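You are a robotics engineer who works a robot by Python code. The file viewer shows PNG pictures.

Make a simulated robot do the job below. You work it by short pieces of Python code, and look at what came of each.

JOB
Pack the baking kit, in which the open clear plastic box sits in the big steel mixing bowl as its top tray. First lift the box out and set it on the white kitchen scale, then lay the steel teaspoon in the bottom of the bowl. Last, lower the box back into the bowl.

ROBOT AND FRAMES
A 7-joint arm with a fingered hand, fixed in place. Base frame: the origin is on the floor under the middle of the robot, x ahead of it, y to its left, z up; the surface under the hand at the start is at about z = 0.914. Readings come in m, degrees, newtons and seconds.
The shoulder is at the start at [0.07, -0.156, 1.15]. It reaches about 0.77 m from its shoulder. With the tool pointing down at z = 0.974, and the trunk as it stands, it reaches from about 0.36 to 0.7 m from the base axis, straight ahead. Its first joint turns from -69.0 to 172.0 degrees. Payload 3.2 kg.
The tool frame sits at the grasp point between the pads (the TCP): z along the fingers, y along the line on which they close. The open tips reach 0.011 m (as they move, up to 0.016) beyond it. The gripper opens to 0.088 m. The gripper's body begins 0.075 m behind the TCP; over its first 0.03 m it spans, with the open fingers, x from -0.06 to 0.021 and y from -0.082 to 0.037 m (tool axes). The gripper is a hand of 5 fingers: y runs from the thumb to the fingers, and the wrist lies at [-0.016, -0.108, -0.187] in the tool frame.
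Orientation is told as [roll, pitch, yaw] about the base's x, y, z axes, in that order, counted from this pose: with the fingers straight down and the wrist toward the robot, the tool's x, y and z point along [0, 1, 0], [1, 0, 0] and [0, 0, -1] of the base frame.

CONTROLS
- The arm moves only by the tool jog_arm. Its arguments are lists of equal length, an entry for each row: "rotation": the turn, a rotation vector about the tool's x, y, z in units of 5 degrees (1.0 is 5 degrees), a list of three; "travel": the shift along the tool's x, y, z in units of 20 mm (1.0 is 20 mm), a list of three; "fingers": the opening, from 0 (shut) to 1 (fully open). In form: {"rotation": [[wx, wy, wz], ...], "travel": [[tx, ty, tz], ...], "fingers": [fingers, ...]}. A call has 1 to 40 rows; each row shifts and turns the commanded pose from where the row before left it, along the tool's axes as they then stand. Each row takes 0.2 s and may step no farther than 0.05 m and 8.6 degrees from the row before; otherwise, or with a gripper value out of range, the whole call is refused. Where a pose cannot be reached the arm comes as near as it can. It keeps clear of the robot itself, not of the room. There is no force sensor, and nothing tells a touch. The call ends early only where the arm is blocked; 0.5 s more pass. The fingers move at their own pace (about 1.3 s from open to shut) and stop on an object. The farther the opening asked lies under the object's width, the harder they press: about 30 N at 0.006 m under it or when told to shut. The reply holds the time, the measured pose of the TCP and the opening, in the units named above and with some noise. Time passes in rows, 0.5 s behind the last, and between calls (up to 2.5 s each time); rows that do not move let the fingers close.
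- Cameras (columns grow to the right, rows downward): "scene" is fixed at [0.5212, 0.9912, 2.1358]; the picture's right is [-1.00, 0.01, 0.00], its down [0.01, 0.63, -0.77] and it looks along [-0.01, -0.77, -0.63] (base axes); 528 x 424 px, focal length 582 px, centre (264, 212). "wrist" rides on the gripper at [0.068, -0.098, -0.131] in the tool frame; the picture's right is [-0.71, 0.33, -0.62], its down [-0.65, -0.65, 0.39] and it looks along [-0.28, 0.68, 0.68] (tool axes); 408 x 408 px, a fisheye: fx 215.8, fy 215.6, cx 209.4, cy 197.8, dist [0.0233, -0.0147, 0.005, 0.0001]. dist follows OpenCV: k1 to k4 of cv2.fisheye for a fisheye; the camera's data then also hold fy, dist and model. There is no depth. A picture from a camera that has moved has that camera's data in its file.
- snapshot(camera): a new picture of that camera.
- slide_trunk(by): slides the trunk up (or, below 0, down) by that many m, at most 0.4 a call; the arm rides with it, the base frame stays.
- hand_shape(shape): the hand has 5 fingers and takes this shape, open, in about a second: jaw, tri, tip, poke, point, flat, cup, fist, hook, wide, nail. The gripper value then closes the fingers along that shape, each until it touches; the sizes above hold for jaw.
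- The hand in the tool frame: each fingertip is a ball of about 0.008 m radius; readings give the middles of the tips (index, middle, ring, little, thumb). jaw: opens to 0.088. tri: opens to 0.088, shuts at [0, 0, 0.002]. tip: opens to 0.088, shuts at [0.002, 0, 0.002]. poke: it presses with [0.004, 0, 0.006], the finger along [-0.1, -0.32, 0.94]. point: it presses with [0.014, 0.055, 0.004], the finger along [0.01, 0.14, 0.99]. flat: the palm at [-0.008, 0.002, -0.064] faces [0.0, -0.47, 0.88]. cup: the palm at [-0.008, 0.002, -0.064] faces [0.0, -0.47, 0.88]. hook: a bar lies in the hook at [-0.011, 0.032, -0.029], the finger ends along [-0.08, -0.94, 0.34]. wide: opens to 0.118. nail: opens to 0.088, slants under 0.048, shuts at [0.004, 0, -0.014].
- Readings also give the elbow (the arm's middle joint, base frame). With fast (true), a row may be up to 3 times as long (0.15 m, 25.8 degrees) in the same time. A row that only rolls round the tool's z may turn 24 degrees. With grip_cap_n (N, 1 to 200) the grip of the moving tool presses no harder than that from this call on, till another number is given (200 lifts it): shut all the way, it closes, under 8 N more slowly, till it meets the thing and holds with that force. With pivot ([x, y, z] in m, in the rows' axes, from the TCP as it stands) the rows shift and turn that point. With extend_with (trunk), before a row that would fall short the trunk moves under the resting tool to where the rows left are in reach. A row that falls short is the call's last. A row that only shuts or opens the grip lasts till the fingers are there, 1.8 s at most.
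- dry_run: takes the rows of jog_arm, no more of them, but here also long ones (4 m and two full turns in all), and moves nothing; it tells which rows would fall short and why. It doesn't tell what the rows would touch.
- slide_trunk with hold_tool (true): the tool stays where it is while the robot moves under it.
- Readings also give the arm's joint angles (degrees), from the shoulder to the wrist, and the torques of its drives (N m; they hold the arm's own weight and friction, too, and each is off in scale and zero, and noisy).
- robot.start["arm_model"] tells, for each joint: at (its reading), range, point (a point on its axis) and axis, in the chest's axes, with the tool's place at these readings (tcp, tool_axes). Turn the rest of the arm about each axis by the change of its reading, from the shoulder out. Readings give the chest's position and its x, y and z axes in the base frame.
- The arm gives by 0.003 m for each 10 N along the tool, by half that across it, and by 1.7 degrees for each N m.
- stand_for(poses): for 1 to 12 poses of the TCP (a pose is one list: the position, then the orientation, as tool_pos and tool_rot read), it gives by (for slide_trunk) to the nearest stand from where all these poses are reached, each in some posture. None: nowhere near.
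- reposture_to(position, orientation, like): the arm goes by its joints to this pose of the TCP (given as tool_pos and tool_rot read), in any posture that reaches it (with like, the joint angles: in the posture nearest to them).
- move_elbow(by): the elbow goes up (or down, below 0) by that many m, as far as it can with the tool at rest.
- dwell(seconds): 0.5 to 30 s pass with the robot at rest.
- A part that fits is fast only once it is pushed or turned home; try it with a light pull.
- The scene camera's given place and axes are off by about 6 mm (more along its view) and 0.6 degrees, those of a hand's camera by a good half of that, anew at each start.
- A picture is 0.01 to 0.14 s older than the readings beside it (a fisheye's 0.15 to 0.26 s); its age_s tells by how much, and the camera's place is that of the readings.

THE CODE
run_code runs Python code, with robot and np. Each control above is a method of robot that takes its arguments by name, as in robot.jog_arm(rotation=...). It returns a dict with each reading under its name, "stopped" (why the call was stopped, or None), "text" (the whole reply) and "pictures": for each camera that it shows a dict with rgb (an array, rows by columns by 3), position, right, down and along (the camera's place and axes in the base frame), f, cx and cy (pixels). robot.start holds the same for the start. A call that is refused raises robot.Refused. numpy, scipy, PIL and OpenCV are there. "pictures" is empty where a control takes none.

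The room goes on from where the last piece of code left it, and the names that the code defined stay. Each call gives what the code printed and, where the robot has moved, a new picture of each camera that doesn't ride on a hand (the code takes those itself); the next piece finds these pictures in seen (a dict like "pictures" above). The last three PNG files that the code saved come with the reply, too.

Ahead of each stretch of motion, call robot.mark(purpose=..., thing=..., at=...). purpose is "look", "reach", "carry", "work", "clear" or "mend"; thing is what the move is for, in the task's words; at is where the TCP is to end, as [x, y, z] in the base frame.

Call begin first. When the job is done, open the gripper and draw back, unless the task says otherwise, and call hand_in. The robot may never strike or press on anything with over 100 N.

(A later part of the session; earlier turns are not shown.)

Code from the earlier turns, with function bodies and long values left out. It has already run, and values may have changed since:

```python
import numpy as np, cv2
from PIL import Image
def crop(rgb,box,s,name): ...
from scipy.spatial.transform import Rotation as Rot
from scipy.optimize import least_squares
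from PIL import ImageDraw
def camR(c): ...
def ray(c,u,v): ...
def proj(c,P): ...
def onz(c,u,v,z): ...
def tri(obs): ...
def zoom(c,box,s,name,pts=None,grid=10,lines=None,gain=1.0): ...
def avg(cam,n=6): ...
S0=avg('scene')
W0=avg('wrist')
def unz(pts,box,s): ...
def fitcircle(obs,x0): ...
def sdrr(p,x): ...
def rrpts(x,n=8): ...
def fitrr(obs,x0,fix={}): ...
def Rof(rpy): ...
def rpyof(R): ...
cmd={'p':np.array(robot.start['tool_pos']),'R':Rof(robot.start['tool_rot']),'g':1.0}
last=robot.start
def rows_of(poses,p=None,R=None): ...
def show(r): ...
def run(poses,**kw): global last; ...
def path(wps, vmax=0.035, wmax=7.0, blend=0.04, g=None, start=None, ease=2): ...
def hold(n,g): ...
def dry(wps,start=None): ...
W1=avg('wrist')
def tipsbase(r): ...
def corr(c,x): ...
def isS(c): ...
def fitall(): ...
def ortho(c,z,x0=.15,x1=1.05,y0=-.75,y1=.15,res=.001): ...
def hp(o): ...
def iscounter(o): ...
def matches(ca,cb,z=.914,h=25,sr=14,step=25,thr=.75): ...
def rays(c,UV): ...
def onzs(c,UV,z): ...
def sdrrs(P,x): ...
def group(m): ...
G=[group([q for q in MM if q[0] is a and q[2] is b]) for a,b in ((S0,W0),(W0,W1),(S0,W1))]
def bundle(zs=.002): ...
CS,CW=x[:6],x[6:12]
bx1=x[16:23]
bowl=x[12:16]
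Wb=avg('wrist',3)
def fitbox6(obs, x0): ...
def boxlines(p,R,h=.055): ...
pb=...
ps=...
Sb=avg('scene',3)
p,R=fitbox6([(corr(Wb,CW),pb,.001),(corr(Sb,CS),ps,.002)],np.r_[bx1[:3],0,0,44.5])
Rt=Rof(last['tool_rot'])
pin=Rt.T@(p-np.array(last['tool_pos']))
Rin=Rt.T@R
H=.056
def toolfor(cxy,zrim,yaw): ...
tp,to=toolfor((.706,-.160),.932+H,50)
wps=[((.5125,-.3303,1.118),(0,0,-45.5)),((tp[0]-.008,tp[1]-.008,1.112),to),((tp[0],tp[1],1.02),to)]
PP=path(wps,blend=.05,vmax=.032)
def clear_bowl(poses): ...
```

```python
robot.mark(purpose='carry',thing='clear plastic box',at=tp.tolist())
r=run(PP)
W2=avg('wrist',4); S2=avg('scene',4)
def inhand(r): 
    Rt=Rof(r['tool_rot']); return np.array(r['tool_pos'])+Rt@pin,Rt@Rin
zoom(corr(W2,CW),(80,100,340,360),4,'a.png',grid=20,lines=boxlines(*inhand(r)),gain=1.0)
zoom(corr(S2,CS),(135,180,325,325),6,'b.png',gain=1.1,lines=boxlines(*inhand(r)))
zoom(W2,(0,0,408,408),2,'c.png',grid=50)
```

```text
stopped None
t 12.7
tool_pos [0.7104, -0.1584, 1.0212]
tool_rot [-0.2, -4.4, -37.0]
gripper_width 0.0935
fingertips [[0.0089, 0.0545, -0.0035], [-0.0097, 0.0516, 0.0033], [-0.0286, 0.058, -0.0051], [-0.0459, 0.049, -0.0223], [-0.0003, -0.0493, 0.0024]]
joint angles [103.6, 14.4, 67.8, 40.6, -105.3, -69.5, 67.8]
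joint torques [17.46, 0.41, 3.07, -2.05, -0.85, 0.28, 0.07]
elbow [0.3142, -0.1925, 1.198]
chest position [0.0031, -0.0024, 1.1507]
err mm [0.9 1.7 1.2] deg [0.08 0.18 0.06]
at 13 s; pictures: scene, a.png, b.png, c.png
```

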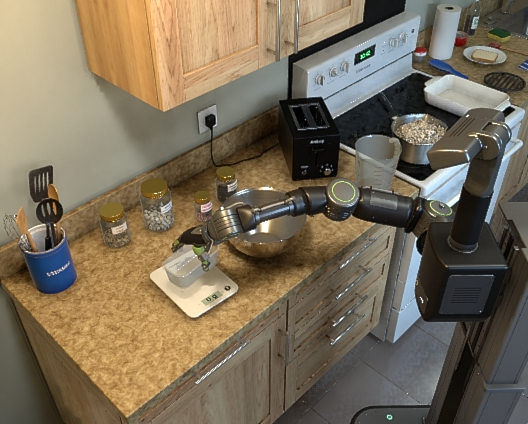

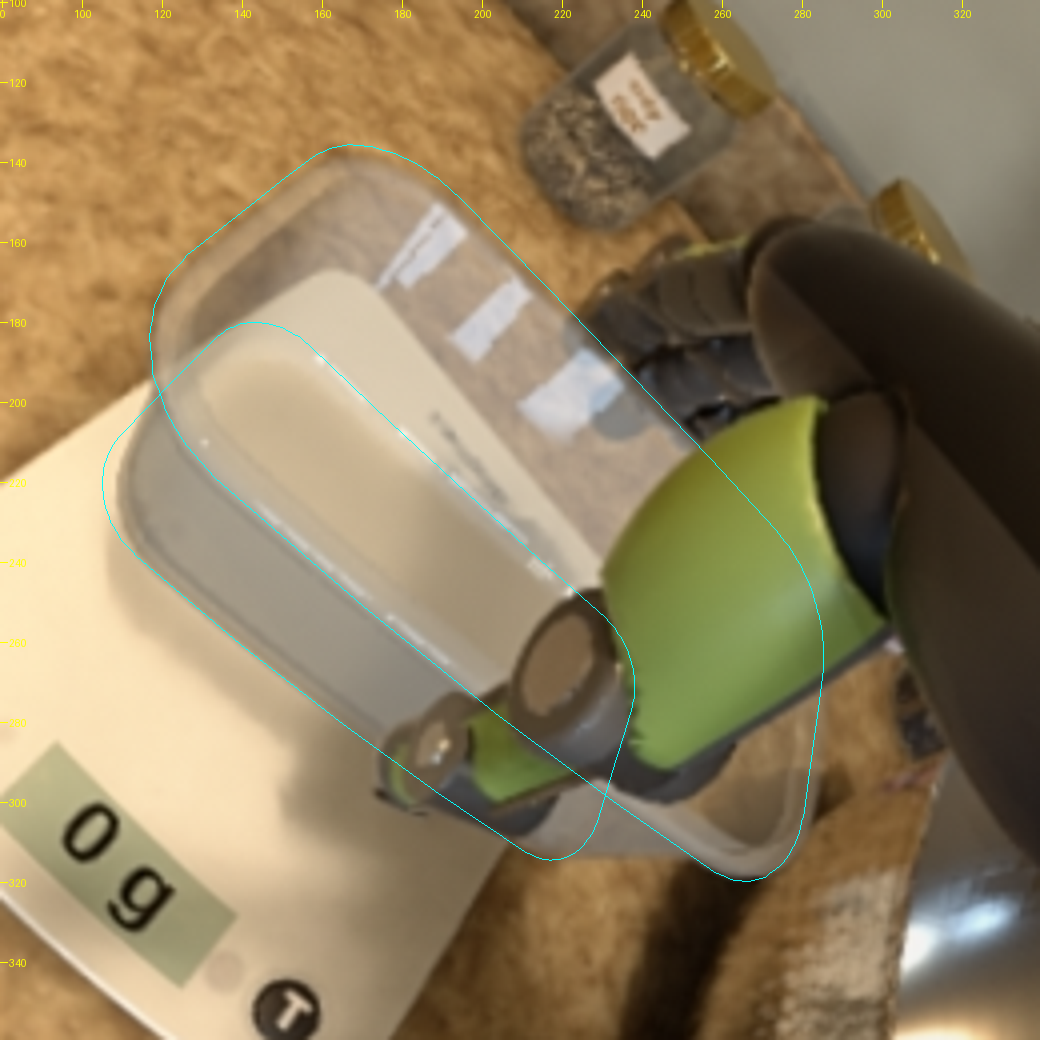

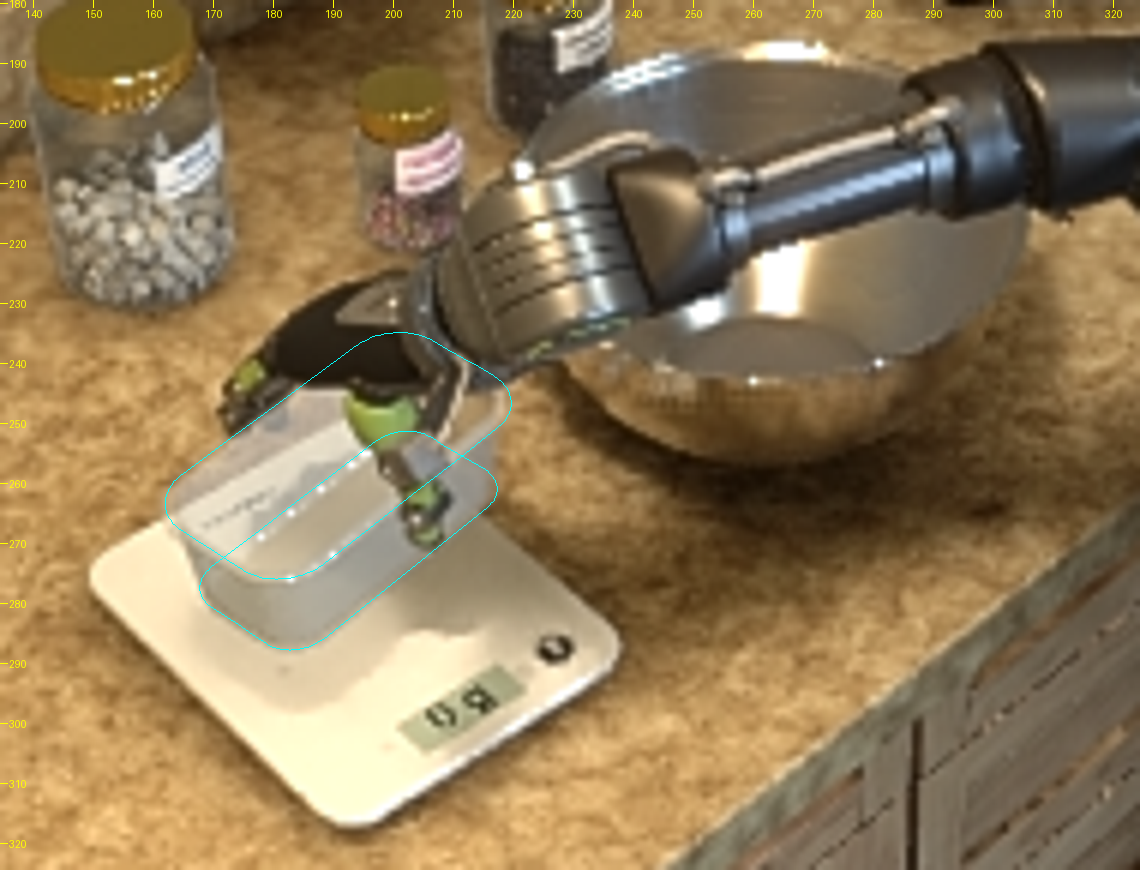

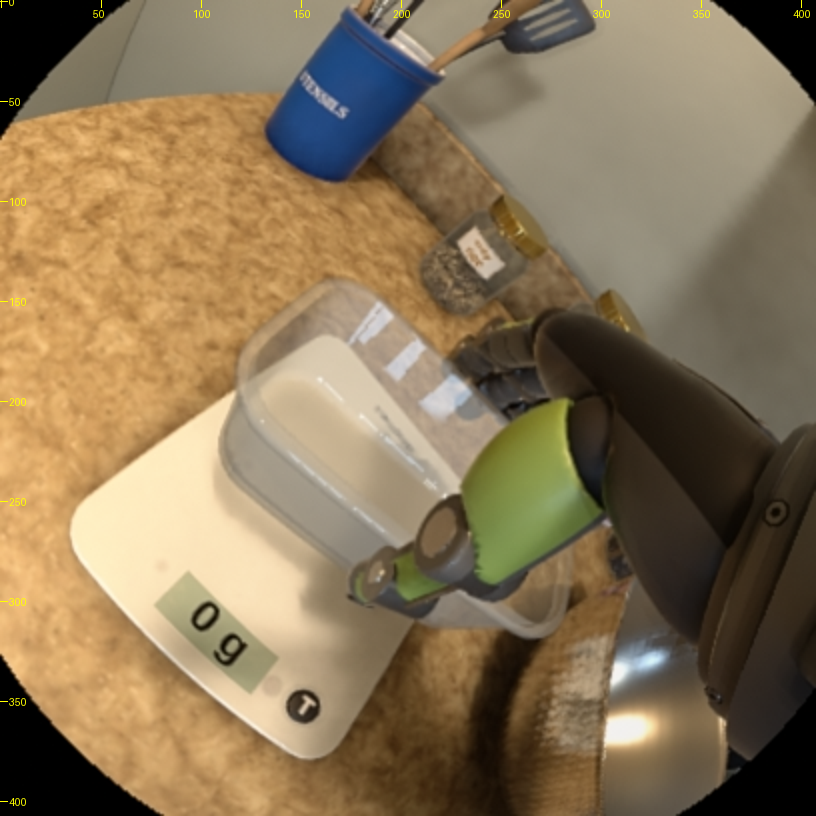

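```python
r=run(path([((tp[0],tp[1]-.001,.9725),to)],vmax=.018))
Wc=avg('wrist',3)
zoom(Wc,(0,100,340,408),3,'a.png',grid=20)
```

```text
stopped None
t 14.2
tool_pos [0.708, -0.1595, 0.9757]
tool_rot [-0.2, -4.7, -37.0]
gripper_width 0.0935
fingertips [[0.0091, 0.0548, -0.0049], [-0.0097, 0.0516, 0.0033], [-0.0286, 0.058, -0.0051], [-0.0459, 0.049, -0.0223], [-0.0003, -0.0493, 0.0024]]
joint angles [100.2, 15.1, 64.6, 42.7, -106.3, -65.2, 72.4]
joint torques [14.73, 0.51, 2.44, -1.69, -0.42, 0.05, -0.02]
elbow [0.3162, -0.1936, 1.1843]
chest position [-0.0004, 0.0003, 1.1507]
err mm [-1.5  1.6  3.2] deg [-0.1  -0.05  0.06]
at 14 s; pictures: scene, a.png
```

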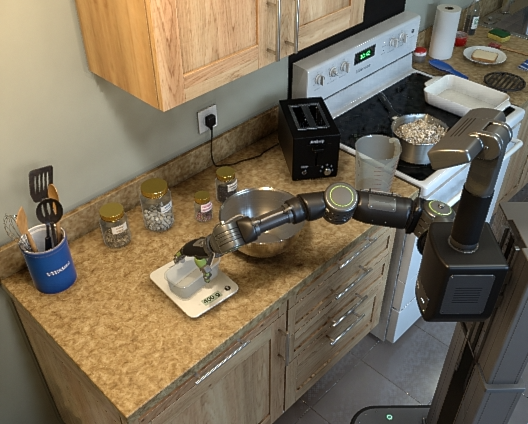

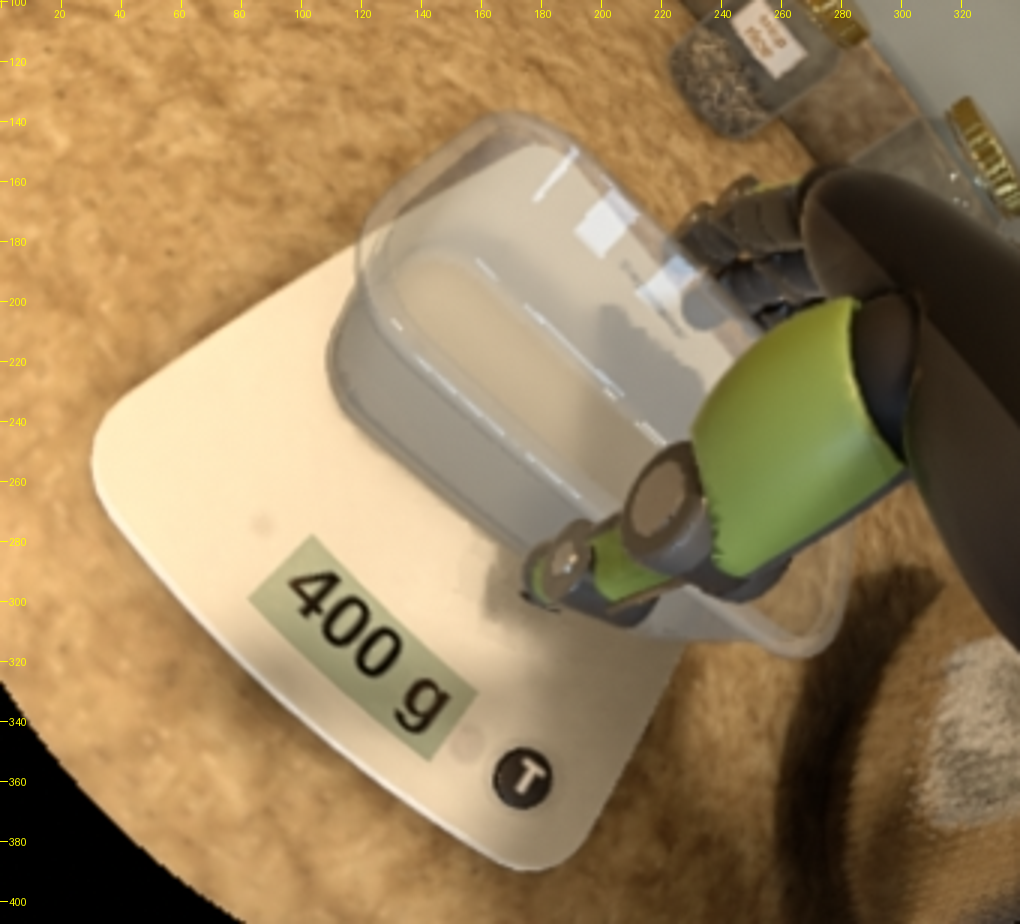

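```python
place1=(np.array(last['tool_pos']),Rof(last['tool_rot']))
sp=np.array([onz(corr(W0,CW),u,v,.919) for u,v in unz([(165,572),(775,255),(590,360)],(165,290),14)]); print(sp,np.linalg.norm(sp[1]-sp[0]),np.degrees(np.arctan2(*(sp[1]-sp[0])[1::-1])))
# camera in tool frame
Rt=Rof(robot.start['tool_rot']); camp=Rt.T@(W0['position']-np.array(robot.start['tool_pos'])); camRt=Rt.T@camR(W0).T
def camat(p,rpy,base=W1):
    c=dict(base); R=Rof(rpy); c['position']=np.array(p)+R@camp; c['right'],c['down'],c['along']=(R@camRt).T; return corr(c,CW)
for z in (1.1,1.06,1.0,.95): print(z,proj(camat((.405,-.505,z),(0,0,48.5)),sp).round())
st=(cmd['p'],cmd['R'],1.0)
wps=[((.705,-.162,1.075),(0,-4,-35)),((.53,-.33,1.125),(0,0,15)),((.405,-.505,1.105),(0,0,46)),((.405,-.505,1.04),(0,0,48.5))]
PP=path(wps,blend=.07,vmax=.04,wmax=7.5,start=st)
print(len(PP)); print(robot.dry_run(**rows_of(PP+[(np.array([.405,-.505,.905]),Rof((0,0,48.5)),1)]))['text'])
hb=np.array([[x,y,z] for x in (-.061,-.02,.024) for y in (-.077,0,.077) for z in (.005,)])
for q,Q,g in PP:
    pts=hb@Q.T+q; rr=np.linalg.norm(pts[:,:2]-bowl[:2],axis=1); print(q,rpyof(Q)[2].round(),np.hypot(rr-.127,pts[:,2]-bowl[2]).min().round(3))
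```

```text
[[ 0.345  -0.4569  0.919 ]
 [ 0.4554 -0.5548  0.919 ]
 [ 0.4175 -0.5221  0.919 ]] 0.14749926572096406 -41.573905339099255
1.1 [[ 91. 234.]
 [169. 292.]
 [143. 275.]]
1.06 [[ 96. 226.]
 [183. 291.]
 [154. 272.]]
1.0 [[107. 210.]
 [209. 288.]
 [177. 266.]]
0.95 [[121. 189.]
 [239. 283.]
 [204. 258.]]
18
every row is in reach
fingertips at the last pose, as now bent (base frame): [[0.434, -0.457, 0.912], [0.446, -0.473, 0.904], [0.464, -0.48, 0.912], [0.471, -0.498, 0.929], [0.371, -0.542, 0.905]]
[ 0.7089 -0.1612  0.9852] -37.0 0.093
[ 0.7078 -0.1614  1.0106] -36.0 0.076
[ 0.7028 -0.165   1.0479] -35.0 0.057
[ 0.6838 -0.1825  1.0751] -29.0 0.036
[ 0.6591 -0.2061  1.088 ] -22.0 0.044
[ 0.6341 -0.23    1.0952] -15.0 0.051
[ 0.6092 -0.254   1.1024] -8.0 0.057
[ 0.5842 -0.2779  1.1095] -0.0 0.069
[ 0.559  -0.3029  1.1159] 7.0 0.073
[ 0.5335 -0.3308  1.1197] 14.0 0.076
[ 0.5093 -0.3602  1.1204] 20.0 0.076
[ 0.4866 -0.3907  1.1181] 26.0 0.074
[ 0.4645 -0.4216  1.1145] 31.0 0.071
[ 0.4425 -0.4525  1.1109] 37.0 0.067
[ 0.4209 -0.4828  1.1029] 42.0 0.059
[ 0.4054 -0.5045  1.0781] 47.0 0.034
[ 0.405  -0.505   1.0527] 48.0 0.009
[ 0.405 -0.505  1.04 ] 48.0 0.005
at 14 s; pictures: scene
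```

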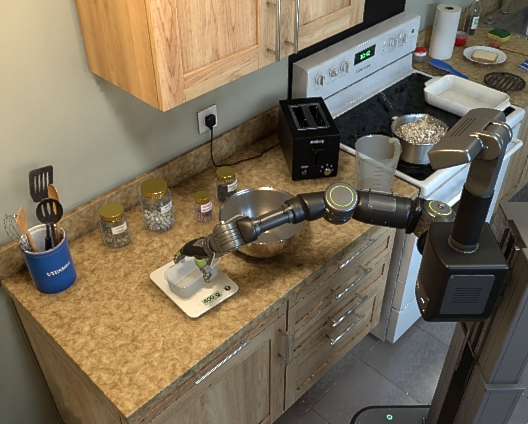

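```python
robot.mark(purpose='clear',thing='clear plastic box',at=[.705,-.162,1.05])
r=run(hold(1,1.0))
Wd=avg('wrist',3)
zoom(Wd,(0,100,340,408),3,'a.png',grid=20)
if r['gripper_width']>.11:
    robot.mark(purpose='reach',thing='steel teaspoon',at=[.405,-.51,.91])
    wps=[((.705,-.162,1.08),(0,-4,-35)),((.53,-.33,1.125),(0,0,15)),((.403,-.508,1.09),(0,0,48.5))]
    r=run(path(wps,blend=.06,vmax=.04,wmax=7.5))
    r=robot.hand_shape(shape='nail'); show(r); last=r
    W3=avg('wrist'); S3=avg('scene')
    zoom(W3,(0,0,408,408),2,'b.png',grid=50)
    zoom(corr(W3,CW),(75,210,195,310),9,'c.png',gain=1.2)
```

```text
stopped None
t 15.6
tool_pos [0.7082, -0.1605, 0.9741]
tool_rot [-0.2, -4.4, -36.9]
gripper_width 0.1177
fingertips [[0.0087, 0.0651, -0.0116], [-0.0095, 0.065, -0.0062], [-0.0279, 0.0668, -0.01], [-0.0491, 0.059, -0.0303], [-0.0007, -0.0677, -0.0038]]
joint angles [100.1, 15.2, 64.6, 42.7, -106.2, -65.2, 72.3]
joint torques [16.47, -0.41, 3.16, -2.28, -0.74, 0.25, 0.02]
elbow [0.3135, -0.1946, 1.1809]
chest position [0.002, -0.0019, 1.1508]
err mm [-1.3  0.6  1.6] deg [0.08 0.18 0.16]
stopped None
t 19.5
tool_pos [0.4011, -0.5078, 1.0903]
tool_rot [0.1, -0.2, 48.6]
gripper_width 0.1177
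fingertips [[0.0087, 0.0651, -0.0116], [-0.0095, 0.065, -0.0062], [-0.0279, 0.0668, -0.01], [-0.0486, 0.0602, -0.0309], [-0.0004, -0.0678, -0.0044]]
joint angles [126.6, 78.6, 74.1, 42.3, -62.3, -103.3, -76.7]
joint torques [7.29, -8.47, 3.94, 1.53, 0.73, 0.19, 0.03]
elbow [0.1325, -0.3933, 1.1899]
chest position [0.0001, -0.0021, 1.1497]
err mm [-1.9  0.2  0.3] deg [ 0.22 -0.06  0.1 ]
stopped None
t 20.4
tool_pos [0.402, -0.5083, 1.0908]
tool_rot [0.0, 0.0, 48.3]
gripper_width 0.0793
fingertips [[0.0015, 0.0502, -0.0019], [-0.0108, 0.0005, -0.039], [-0.0293, -0.0035, -0.0417], [-0.0434, -0.0057, -0.0471], [-0.0001, -0.0526, 0.0028]]
joint angles [126.7, 78.7, 74.1, 42.5, -62.5, -103.2, -76.6]
joint torques [7.47, -7.67, 4.39, 1.21, 0.75, 0.14, 0.03]
elbow [0.1325, -0.3933, 1.1899]
chest position [0.0, -0.0022, 1.1497]
at 22 s; pictures: scene, a.png, b.png, c.png
```

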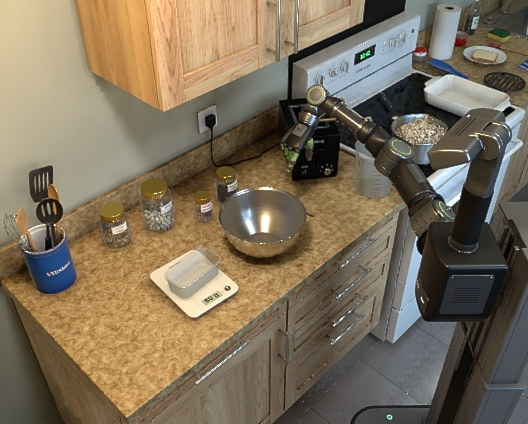

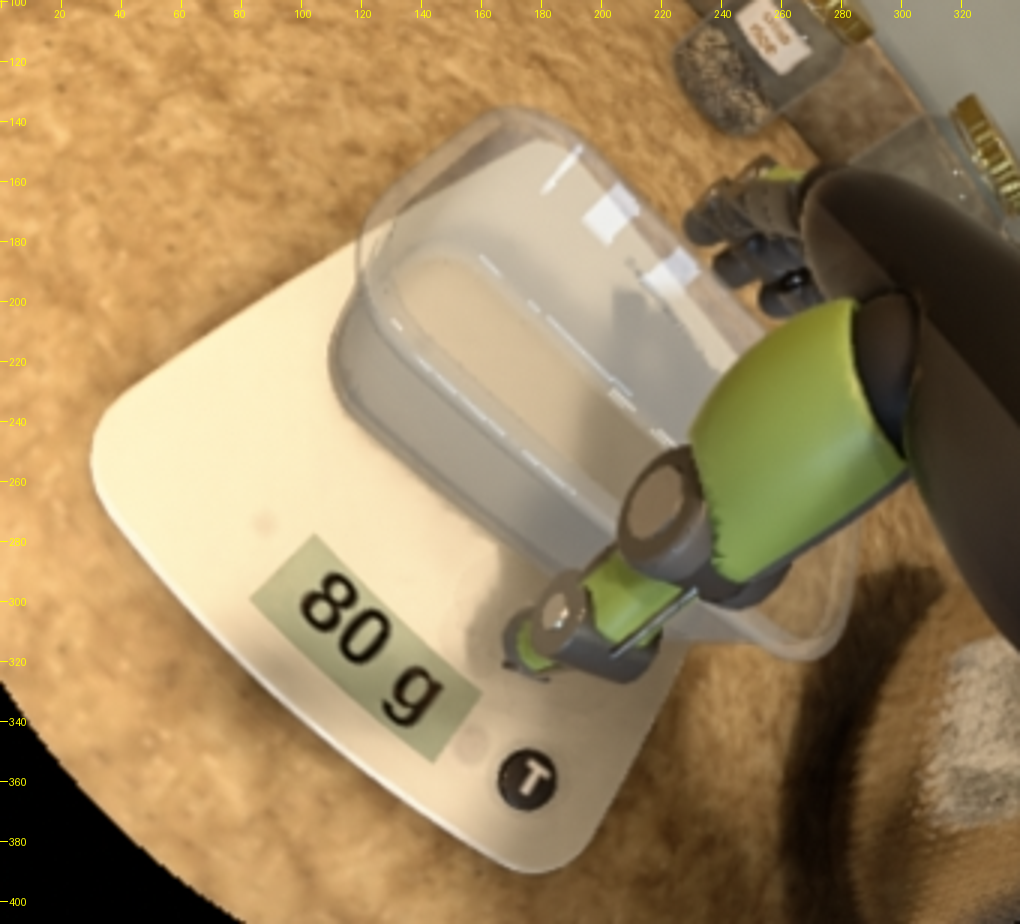

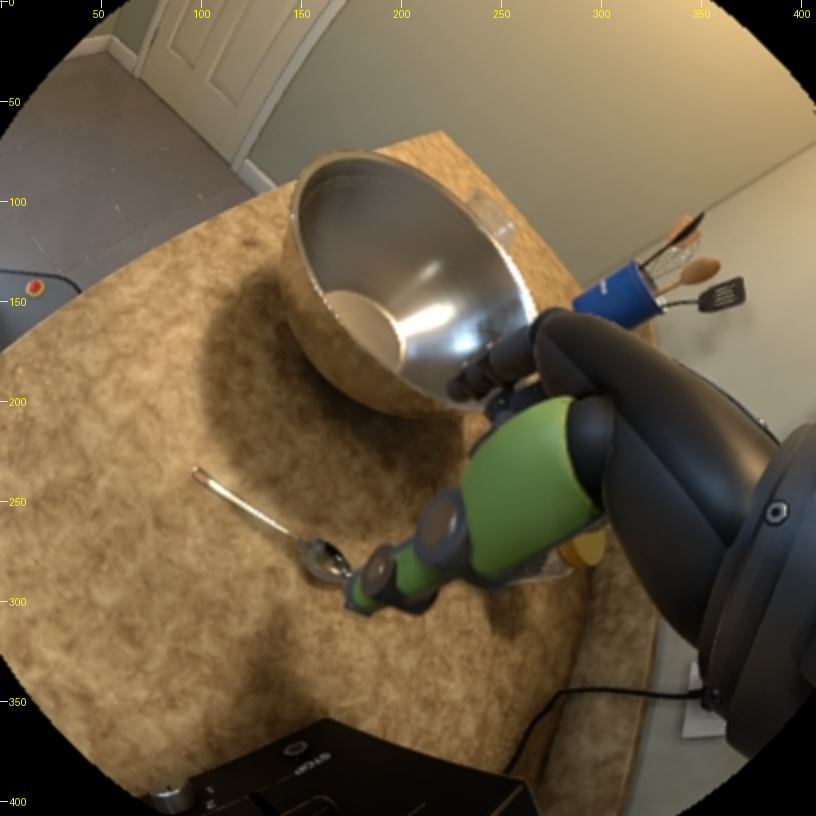

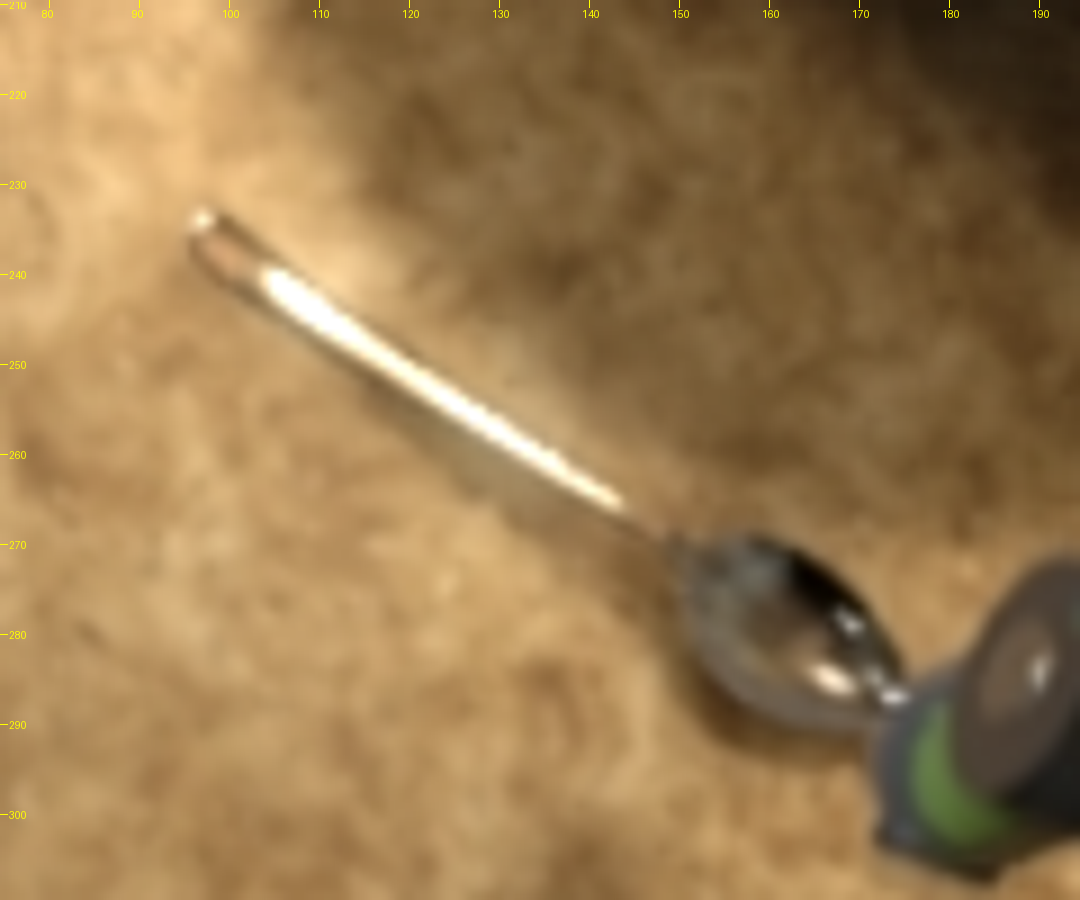

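```python
for a,b in ((S0,W3),(W0,W3),(S0,W2),(W0,W2)):
    m=matches(a,b); print(len(m))
    if len(m)>5: G.append(group(m))
WV=[W0,W1,W2,W3]
x,D=bundle(.02); x,D=bundle(.001)
CS,CW=x[:6],x[6:12]; bx1=x[16:23]; bowl=x[12:16]; sc1=np.r_[x[23:29],.016]
c3,c0,cs=D[id(W3)],D[id(W0)],D[id(S0)]
z3=lambda p:unz([p],(75,210),9)[0]; z0=lambda p:unz([p],(165,290),14)[0]
print('end',tri([(c3,*z3((192,222))),(c0,*z0((162,574))),(cs,*unz([(937,376)],(210,175),9)[0])]))
print('neck',tri([(c3,*z3((680,550))),(c0,*z0((592,355)))]))
print('tip',tri([(c3,*z3((905,712))),(c0,*z0((775,252)))]))
for z in (.916,.92,.925,.93):
    print(z,[onz(c3,*z3(p),z)[:2] for p in [(192,222),(300,303),(450,397),(620,503),(680,550),(905,712)]])
def orthoim(c,z,x0,x1,y0,y1,res,name,gain=1.2):
    o=ortho(c,z,x0,x1,y0,y1,res)[::-1]; im=Image.fromarray(np.clip(o*gain,0,255).astype(np.uint8)); d=ImageDraw.Draw(im)
    for X in np.arange(np.ceil(x0*100)/100,x1,.01): u=(X-x0)/res; d.line([(u,0),(u,8)],fill='cyan'); d.text((u-10,10),'%.2f'%X,fill='cyan')
    for Y in np.arange(np.ceil(y0*100)/100,y1,.01): v=(y1-Y)/res; d.line([(0,v),(8,v)],fill='cyan'); d.text((10,v-5),'%.2f'%Y,fill='cyan')
    im.save(name)
orthoim(c3,.92,.32,.48,-.58,-.43,.0002,'a.png'); orthoim(c0,.92,.32,.48,-.58,-.43,.0002,'b.png')
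```

```text
55
84
65
62
scene [-0.0004 -0.0031 -0.0014] [-0.1191  0.0559  0.0928] wrist [-0.0005 -0.0014  0.0016] [-0.0549 -0.0068 -0.174 ] zc 0.9199304364065918 0.0029257862813914562 rms 0.30187940711318106
bowl [ 0.5124 -0.3302  1.0444  0.1293] [0.0011 0.0013 0.0029 0.0008]
box [ 0.5133 -0.3303  1.0016  0.7773  0.0806  0.0449  0.0254] 44.536607057324154 [0.0011 0.0011 0.003  0.0063 0.0006 0.0004 0.0012]
scale [ 0.7103 -0.161   0.9373  0.7158  0.085   0.11  ] [0.0015 0.0014 0.003  0.0079 0.0006 0.0006]
[[ 0.0005  0.0006  0.0009  0.0005  0.0005 -0.0009]
 [-0.0003  0.0004  0.0004  0.0006  0.0009 -0.0008]
 [-0.0001 -0.0005 -0.0005 -0.0007 -0.0019 -0.0008]
 [-0.0001 -0.0007 -0.0004 -0.0008  0.0001  0.0019]]
scene [-0.0008  0.0006 -0.0014] [-0.131  0.069  0.11 ] wrist [-0.0038  0.0003  0.0045] [-0.0704  0.0033 -0.1587] zc 0.9145218822676778 0.0011514639033754456 rms 0.30724594781517217
bowl [ 0.5124 -0.3301  1.0393  0.1295] [0.0011 0.0013 0.0015 0.0008]
box [ 0.5134 -0.3302  0.9963  0.7767  0.0808  0.045   0.0255] 44.503230375954644 [0.0011 0.0012 0.0015 0.0063 0.0006 0.0004 0.0012]
scale [ 0.7108 -0.1607  0.9319  0.7154  0.0851  0.1102] [0.0014 0.0014 0.0014 0.0079 0.0006 0.0006]
[[ 0.0005  0.0006  0.0007  0.0005  0.0006 -0.0008]
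 [-0.0002  0.0005  0.0006  0.0006  0.0009 -0.0007]
 [-0.0004 -0.0005 -0.0005 -0.0007 -0.0021 -0.0009]
 [-0.0002 -0.0005 -0.0004 -0.0009  0.0002  0.0018]]
end (array([ 0.3459, -0.4592,  0.9171]), [array([-0.4, -0.4]), array([0.4, 0.2]), array([-0.2,  0.2])])
neck (array([ 0.4181, -0.5183,  0.9247]), [array([ 0.1, -0. ]), array([-0.,  0.])])
tip (array([ 0.4551, -0.5515,  0.9226]), [array([0.5, 0. ]), array([-0.2,  0.2])])
0.916 [array([ 0.3467, -0.4594]), array([ 0.3631, -0.4727]), array([ 0.3861, -0.489 ]), array([ 0.4127, -0.5088]), array([ 0.4219, -0.5178]), array([ 0.4581, -0.5517])]
0.92 [array([ 0.3458, -0.4604]), array([ 0.362 , -0.4736]), array([ 0.3848, -0.4896]), array([ 0.411 , -0.5091]), array([ 0.4201, -0.518 ]), array([ 0.4557, -0.5515])]
0.925 [array([ 0.3448, -0.4617]), array([ 0.3607, -0.4746]), array([ 0.3831, -0.4904]), array([ 0.4088, -0.5096]), array([ 0.4178, -0.5183]), array([ 0.4528, -0.5512])]
0.93 [array([ 0.3437, -0.463 ]), array([ 0.3594, -0.4756]), array([ 0.3814, -0.4912]), array([ 0.4067, -0.51  ]), array([ 0.4155, -0.5186]), array([ 0.4499, -0.5509])]
at 22 s; pictures: a.png, b.png
```

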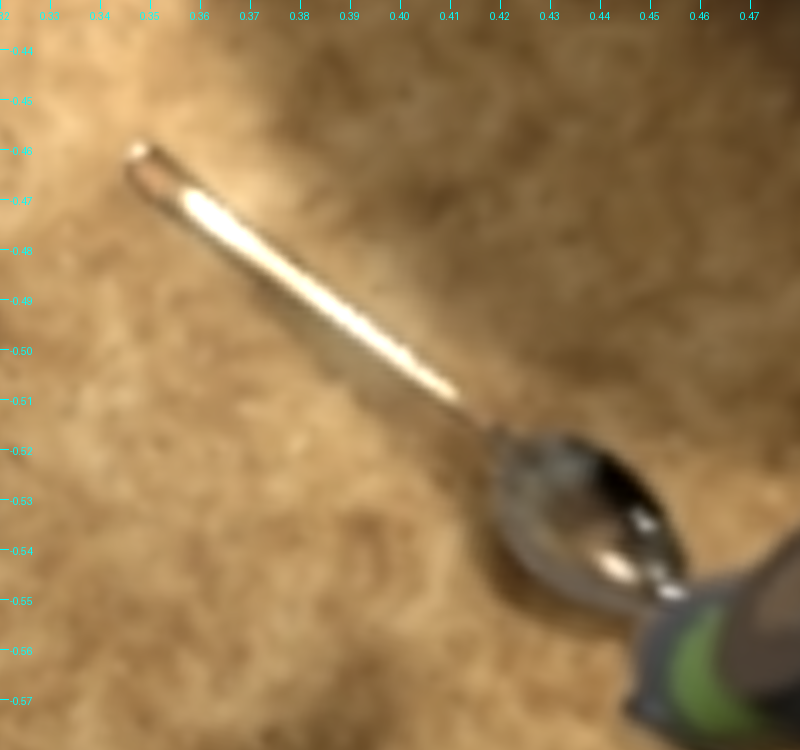

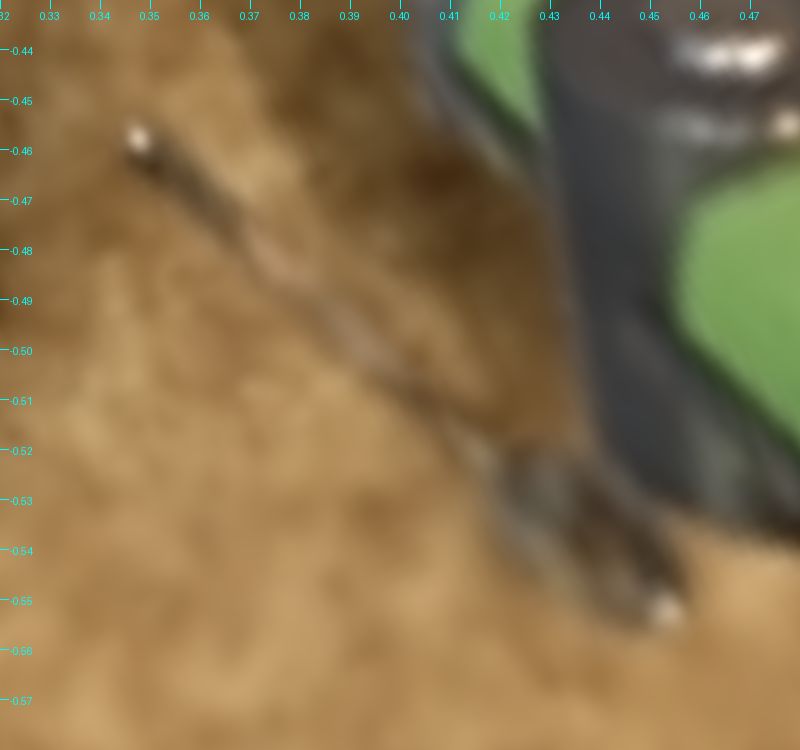

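```python
def gam(c,g=.5):
    d=dict(c); d['rgb']=255*(np.asarray(c['rgb'],float)/255)**g; return d
zoom(gam(S0),(272,92,348,186),10,'a.png')
zoom(gam(W0),(220,325,340,408),8,'b.png')
zoom(gam(S3),(265,75,400,200),7,'c.png')
print(tri([(cs,*unz([(115,343)],(270,70),5)[0]),(c0,*unz([(703,238)],(150,290),5)[0])]))
print(tri([(cs,*unz([(115,553)],(270,70),5)[0]),(c0,*unz([(442,233)],(150,290),5)[0]),(c3,*unz([(328,718)],(0,0),2)[0])]))
print(tri([(cs,*unz([(335,532)],(270,70),5)[0]),(c0,*unz([(388,488)],(150,290),5)[0])]))
```

```text
(array([ 0.4095, -0.6597,  1.0899]), [array([0. , 0.1]), array([0.2, 0. ])])
(array([ 0.4055, -0.6484,  0.9255]), [array([-0.1, -0.1]), array([ 0.2, -0.2]), array([-1. , -0.1])])
(array([ 0.2501, -0.6692,  0.9277]), [array([-0.3, -0.3]), array([-0.5,  0.3])])
at 22 s; pictures: a.png, b.png, c.png
```

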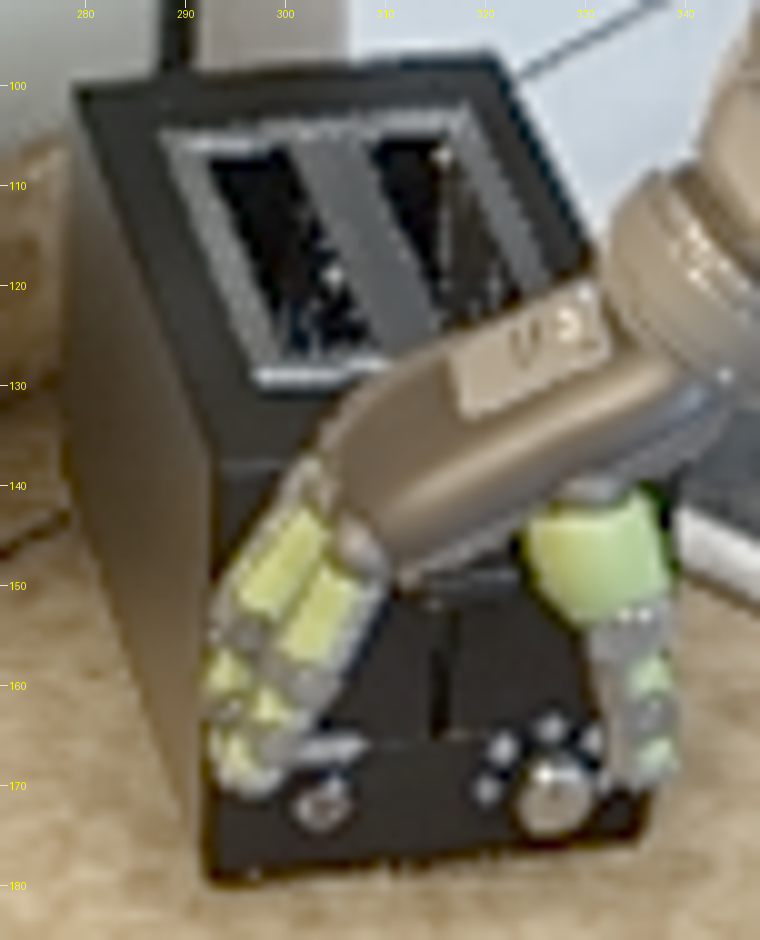

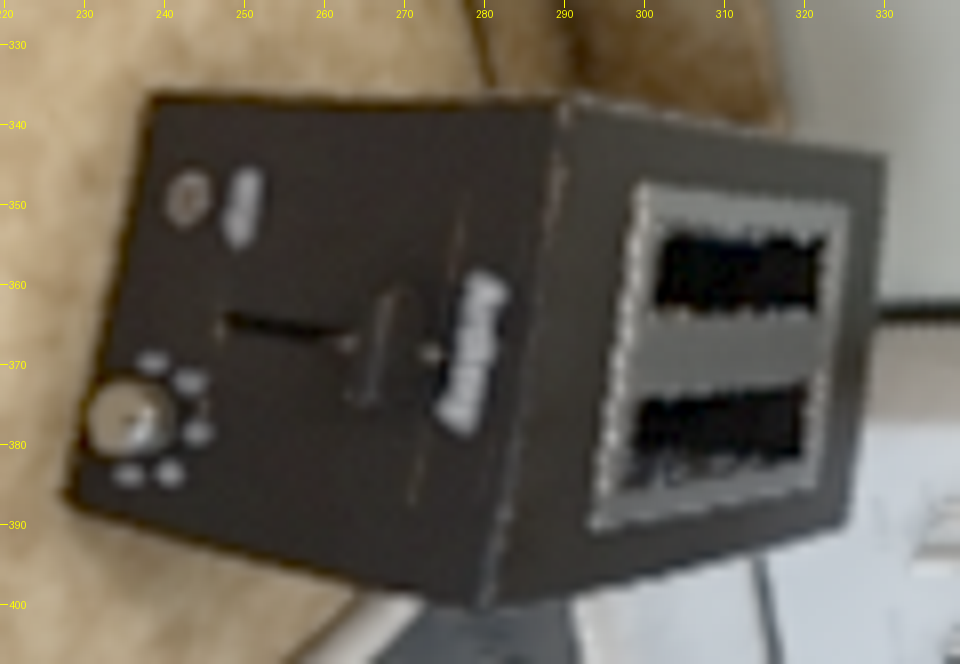

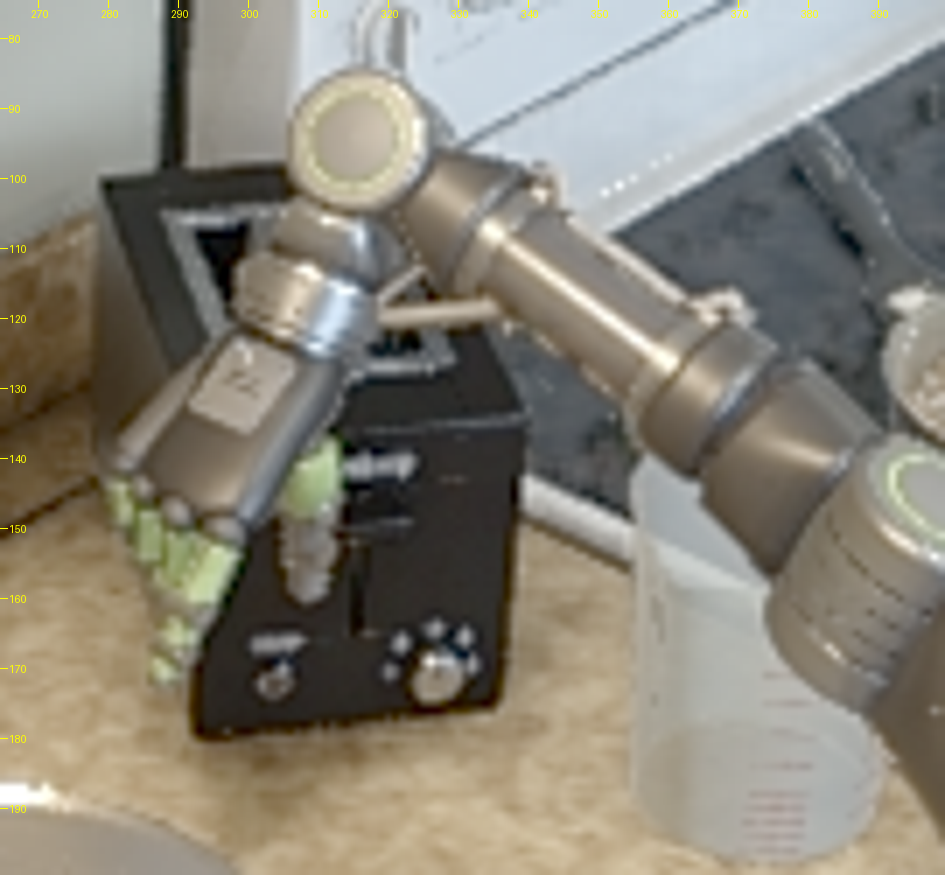

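```python
e0=np.array([.3459,-.4592]); e1=np.array([.4551,-.5515]); u=(e1-e0)/np.linalg.norm(e1-e0); syaw=np.degrees(np.arctan2(u[1],u[0]))+90
so=(0,13,syaw); Rs=Rof(so); pinch=np.array([.004,0,-.014])
gp=np.r_[e0+.080*u,.929]; tg=gp-Rs@pinch; print(syaw,gp,tg,'wrist',tg+Rs@[-.016,-.108,-.187])
cmd['g']=1.0
ny=np.r_[Rof((0,0,syaw))[:2,1],0]
PP=path([(tg+[0,0,.10]-.008*ny,so),(tg+[0,0,.032],so)],vmax=.025,blend=.04)
n=len(PP); PP=[(q,Q,max(.26,1-.74*(i+1)/(n-3))) for i,(q,Q,g) in enumerate(PP)]
print(robot.dry_run(**rows_of(PP+[(tg,Rs,.26)]))['text'])
for q,Q,g in PP: print(q,round(g,2),q+Q@[-.016,-.108,-.187])
```

```text
49.794232066630606 [ 0.407  -0.5108  0.929 ] [ 0.408  -0.5158  0.9154] wrist [ 0.3795 -0.5744  1.1219]
every row is in reach
fingertips at the last pose, as now bent (base frame): [[0.438, -0.478, 0.908], [0.421, -0.515, 0.956], [0.433, -0.53, 0.964], [0.443, -0.538, 0.969], [0.375, -0.555, 0.927]]
[ 0.403  -0.5095  1.0821] 0.85 [ 0.3466 -0.5977  1.2717]
[ 0.403  -0.5124  1.0664] 0.7 [ 0.3529 -0.5939  1.2607]
[ 0.403  -0.5166  1.0428] 0.56 [ 0.3625 -0.5881  1.2432]
[ 0.4034 -0.5193  1.019 ] 0.41 [ 0.3702 -0.5829  1.2233]
[ 0.4045 -0.5197  0.995 ] 0.26 [ 0.3753 -0.579   1.2012]
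[ 0.4062 -0.518   0.9712] 0.26 [ 0.3777 -0.5765  1.1777]
[ 0.4074 -0.5165  0.9553] 0.26 [ 0.3789 -0.5751  1.1618]
[ 0.408  -0.5158  0.9474] 0.26 [ 0.3795 -0.5744  1.1539]
at 24 s; pictures: scene
```

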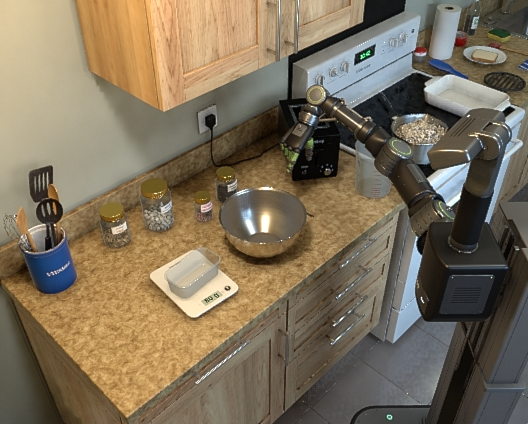

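```python
robot.mark(purpose='reach',thing='steel teaspoon',at=tg.tolist())
r=run(PP)
W4=avg('wrist'); S4=avg('scene')
spl=np.array([np.r_[e0+s*u,z] for s,z in ((0,.917),(.025,.920),(.049,.925),(.079,.931),(.093,.925),(.143,.9226))])
zoom(corr(W4,CW),(100,170,280,310),6,'a.png',gain=1.2,pts=np.vstack([spl,tipsbase(r)[[0,4]]]))
zoom(gam(S4,.7),(255,120,400,240),7,'b.png')
zoom(W4,(0,0,408,408),2,'c.png',grid=50)
print(tipsbase(r))
```

```text
stopped None
t 25.9
tool_pos [0.4093, -0.5157, 0.9478]
tool_rot [0.1, 12.9, 49.7]
gripper_width 0.0237
fingertips [[0.0034, 0.0182, -0.0141], [-0.0098, -0.0016, -0.0412], [-0.0287, -0.0047, -0.048], [-0.0424, -0.0066, -0.0524], [0.0022, -0.0211, -0.0142]]
joint angles [113.5, 81.9, 62.5, 53.2, -61.2, -84.3, -80.7]
joint torques [7.97, -5.1, 5.26, -0.21, 0.57, 0.02, -0.01]
elbow [0.1307, -0.4007, 1.1609]
chest position [0.0, -0.0022, 1.1497]
err mm [1.3 0.1 0.4] deg [ 0.14  0.01 -0.12]
[[ 0.4202 -0.4976  0.9575]
 [ 0.4218 -0.5163  0.9883]
 [ 0.4352 -0.5296  0.9956]
 [ 0.4451 -0.5392  1.0003]
 [ 0.3964 -0.5276  0.9664]]
at 26 s; pictures: scene, a.png, b.png, c.png
```

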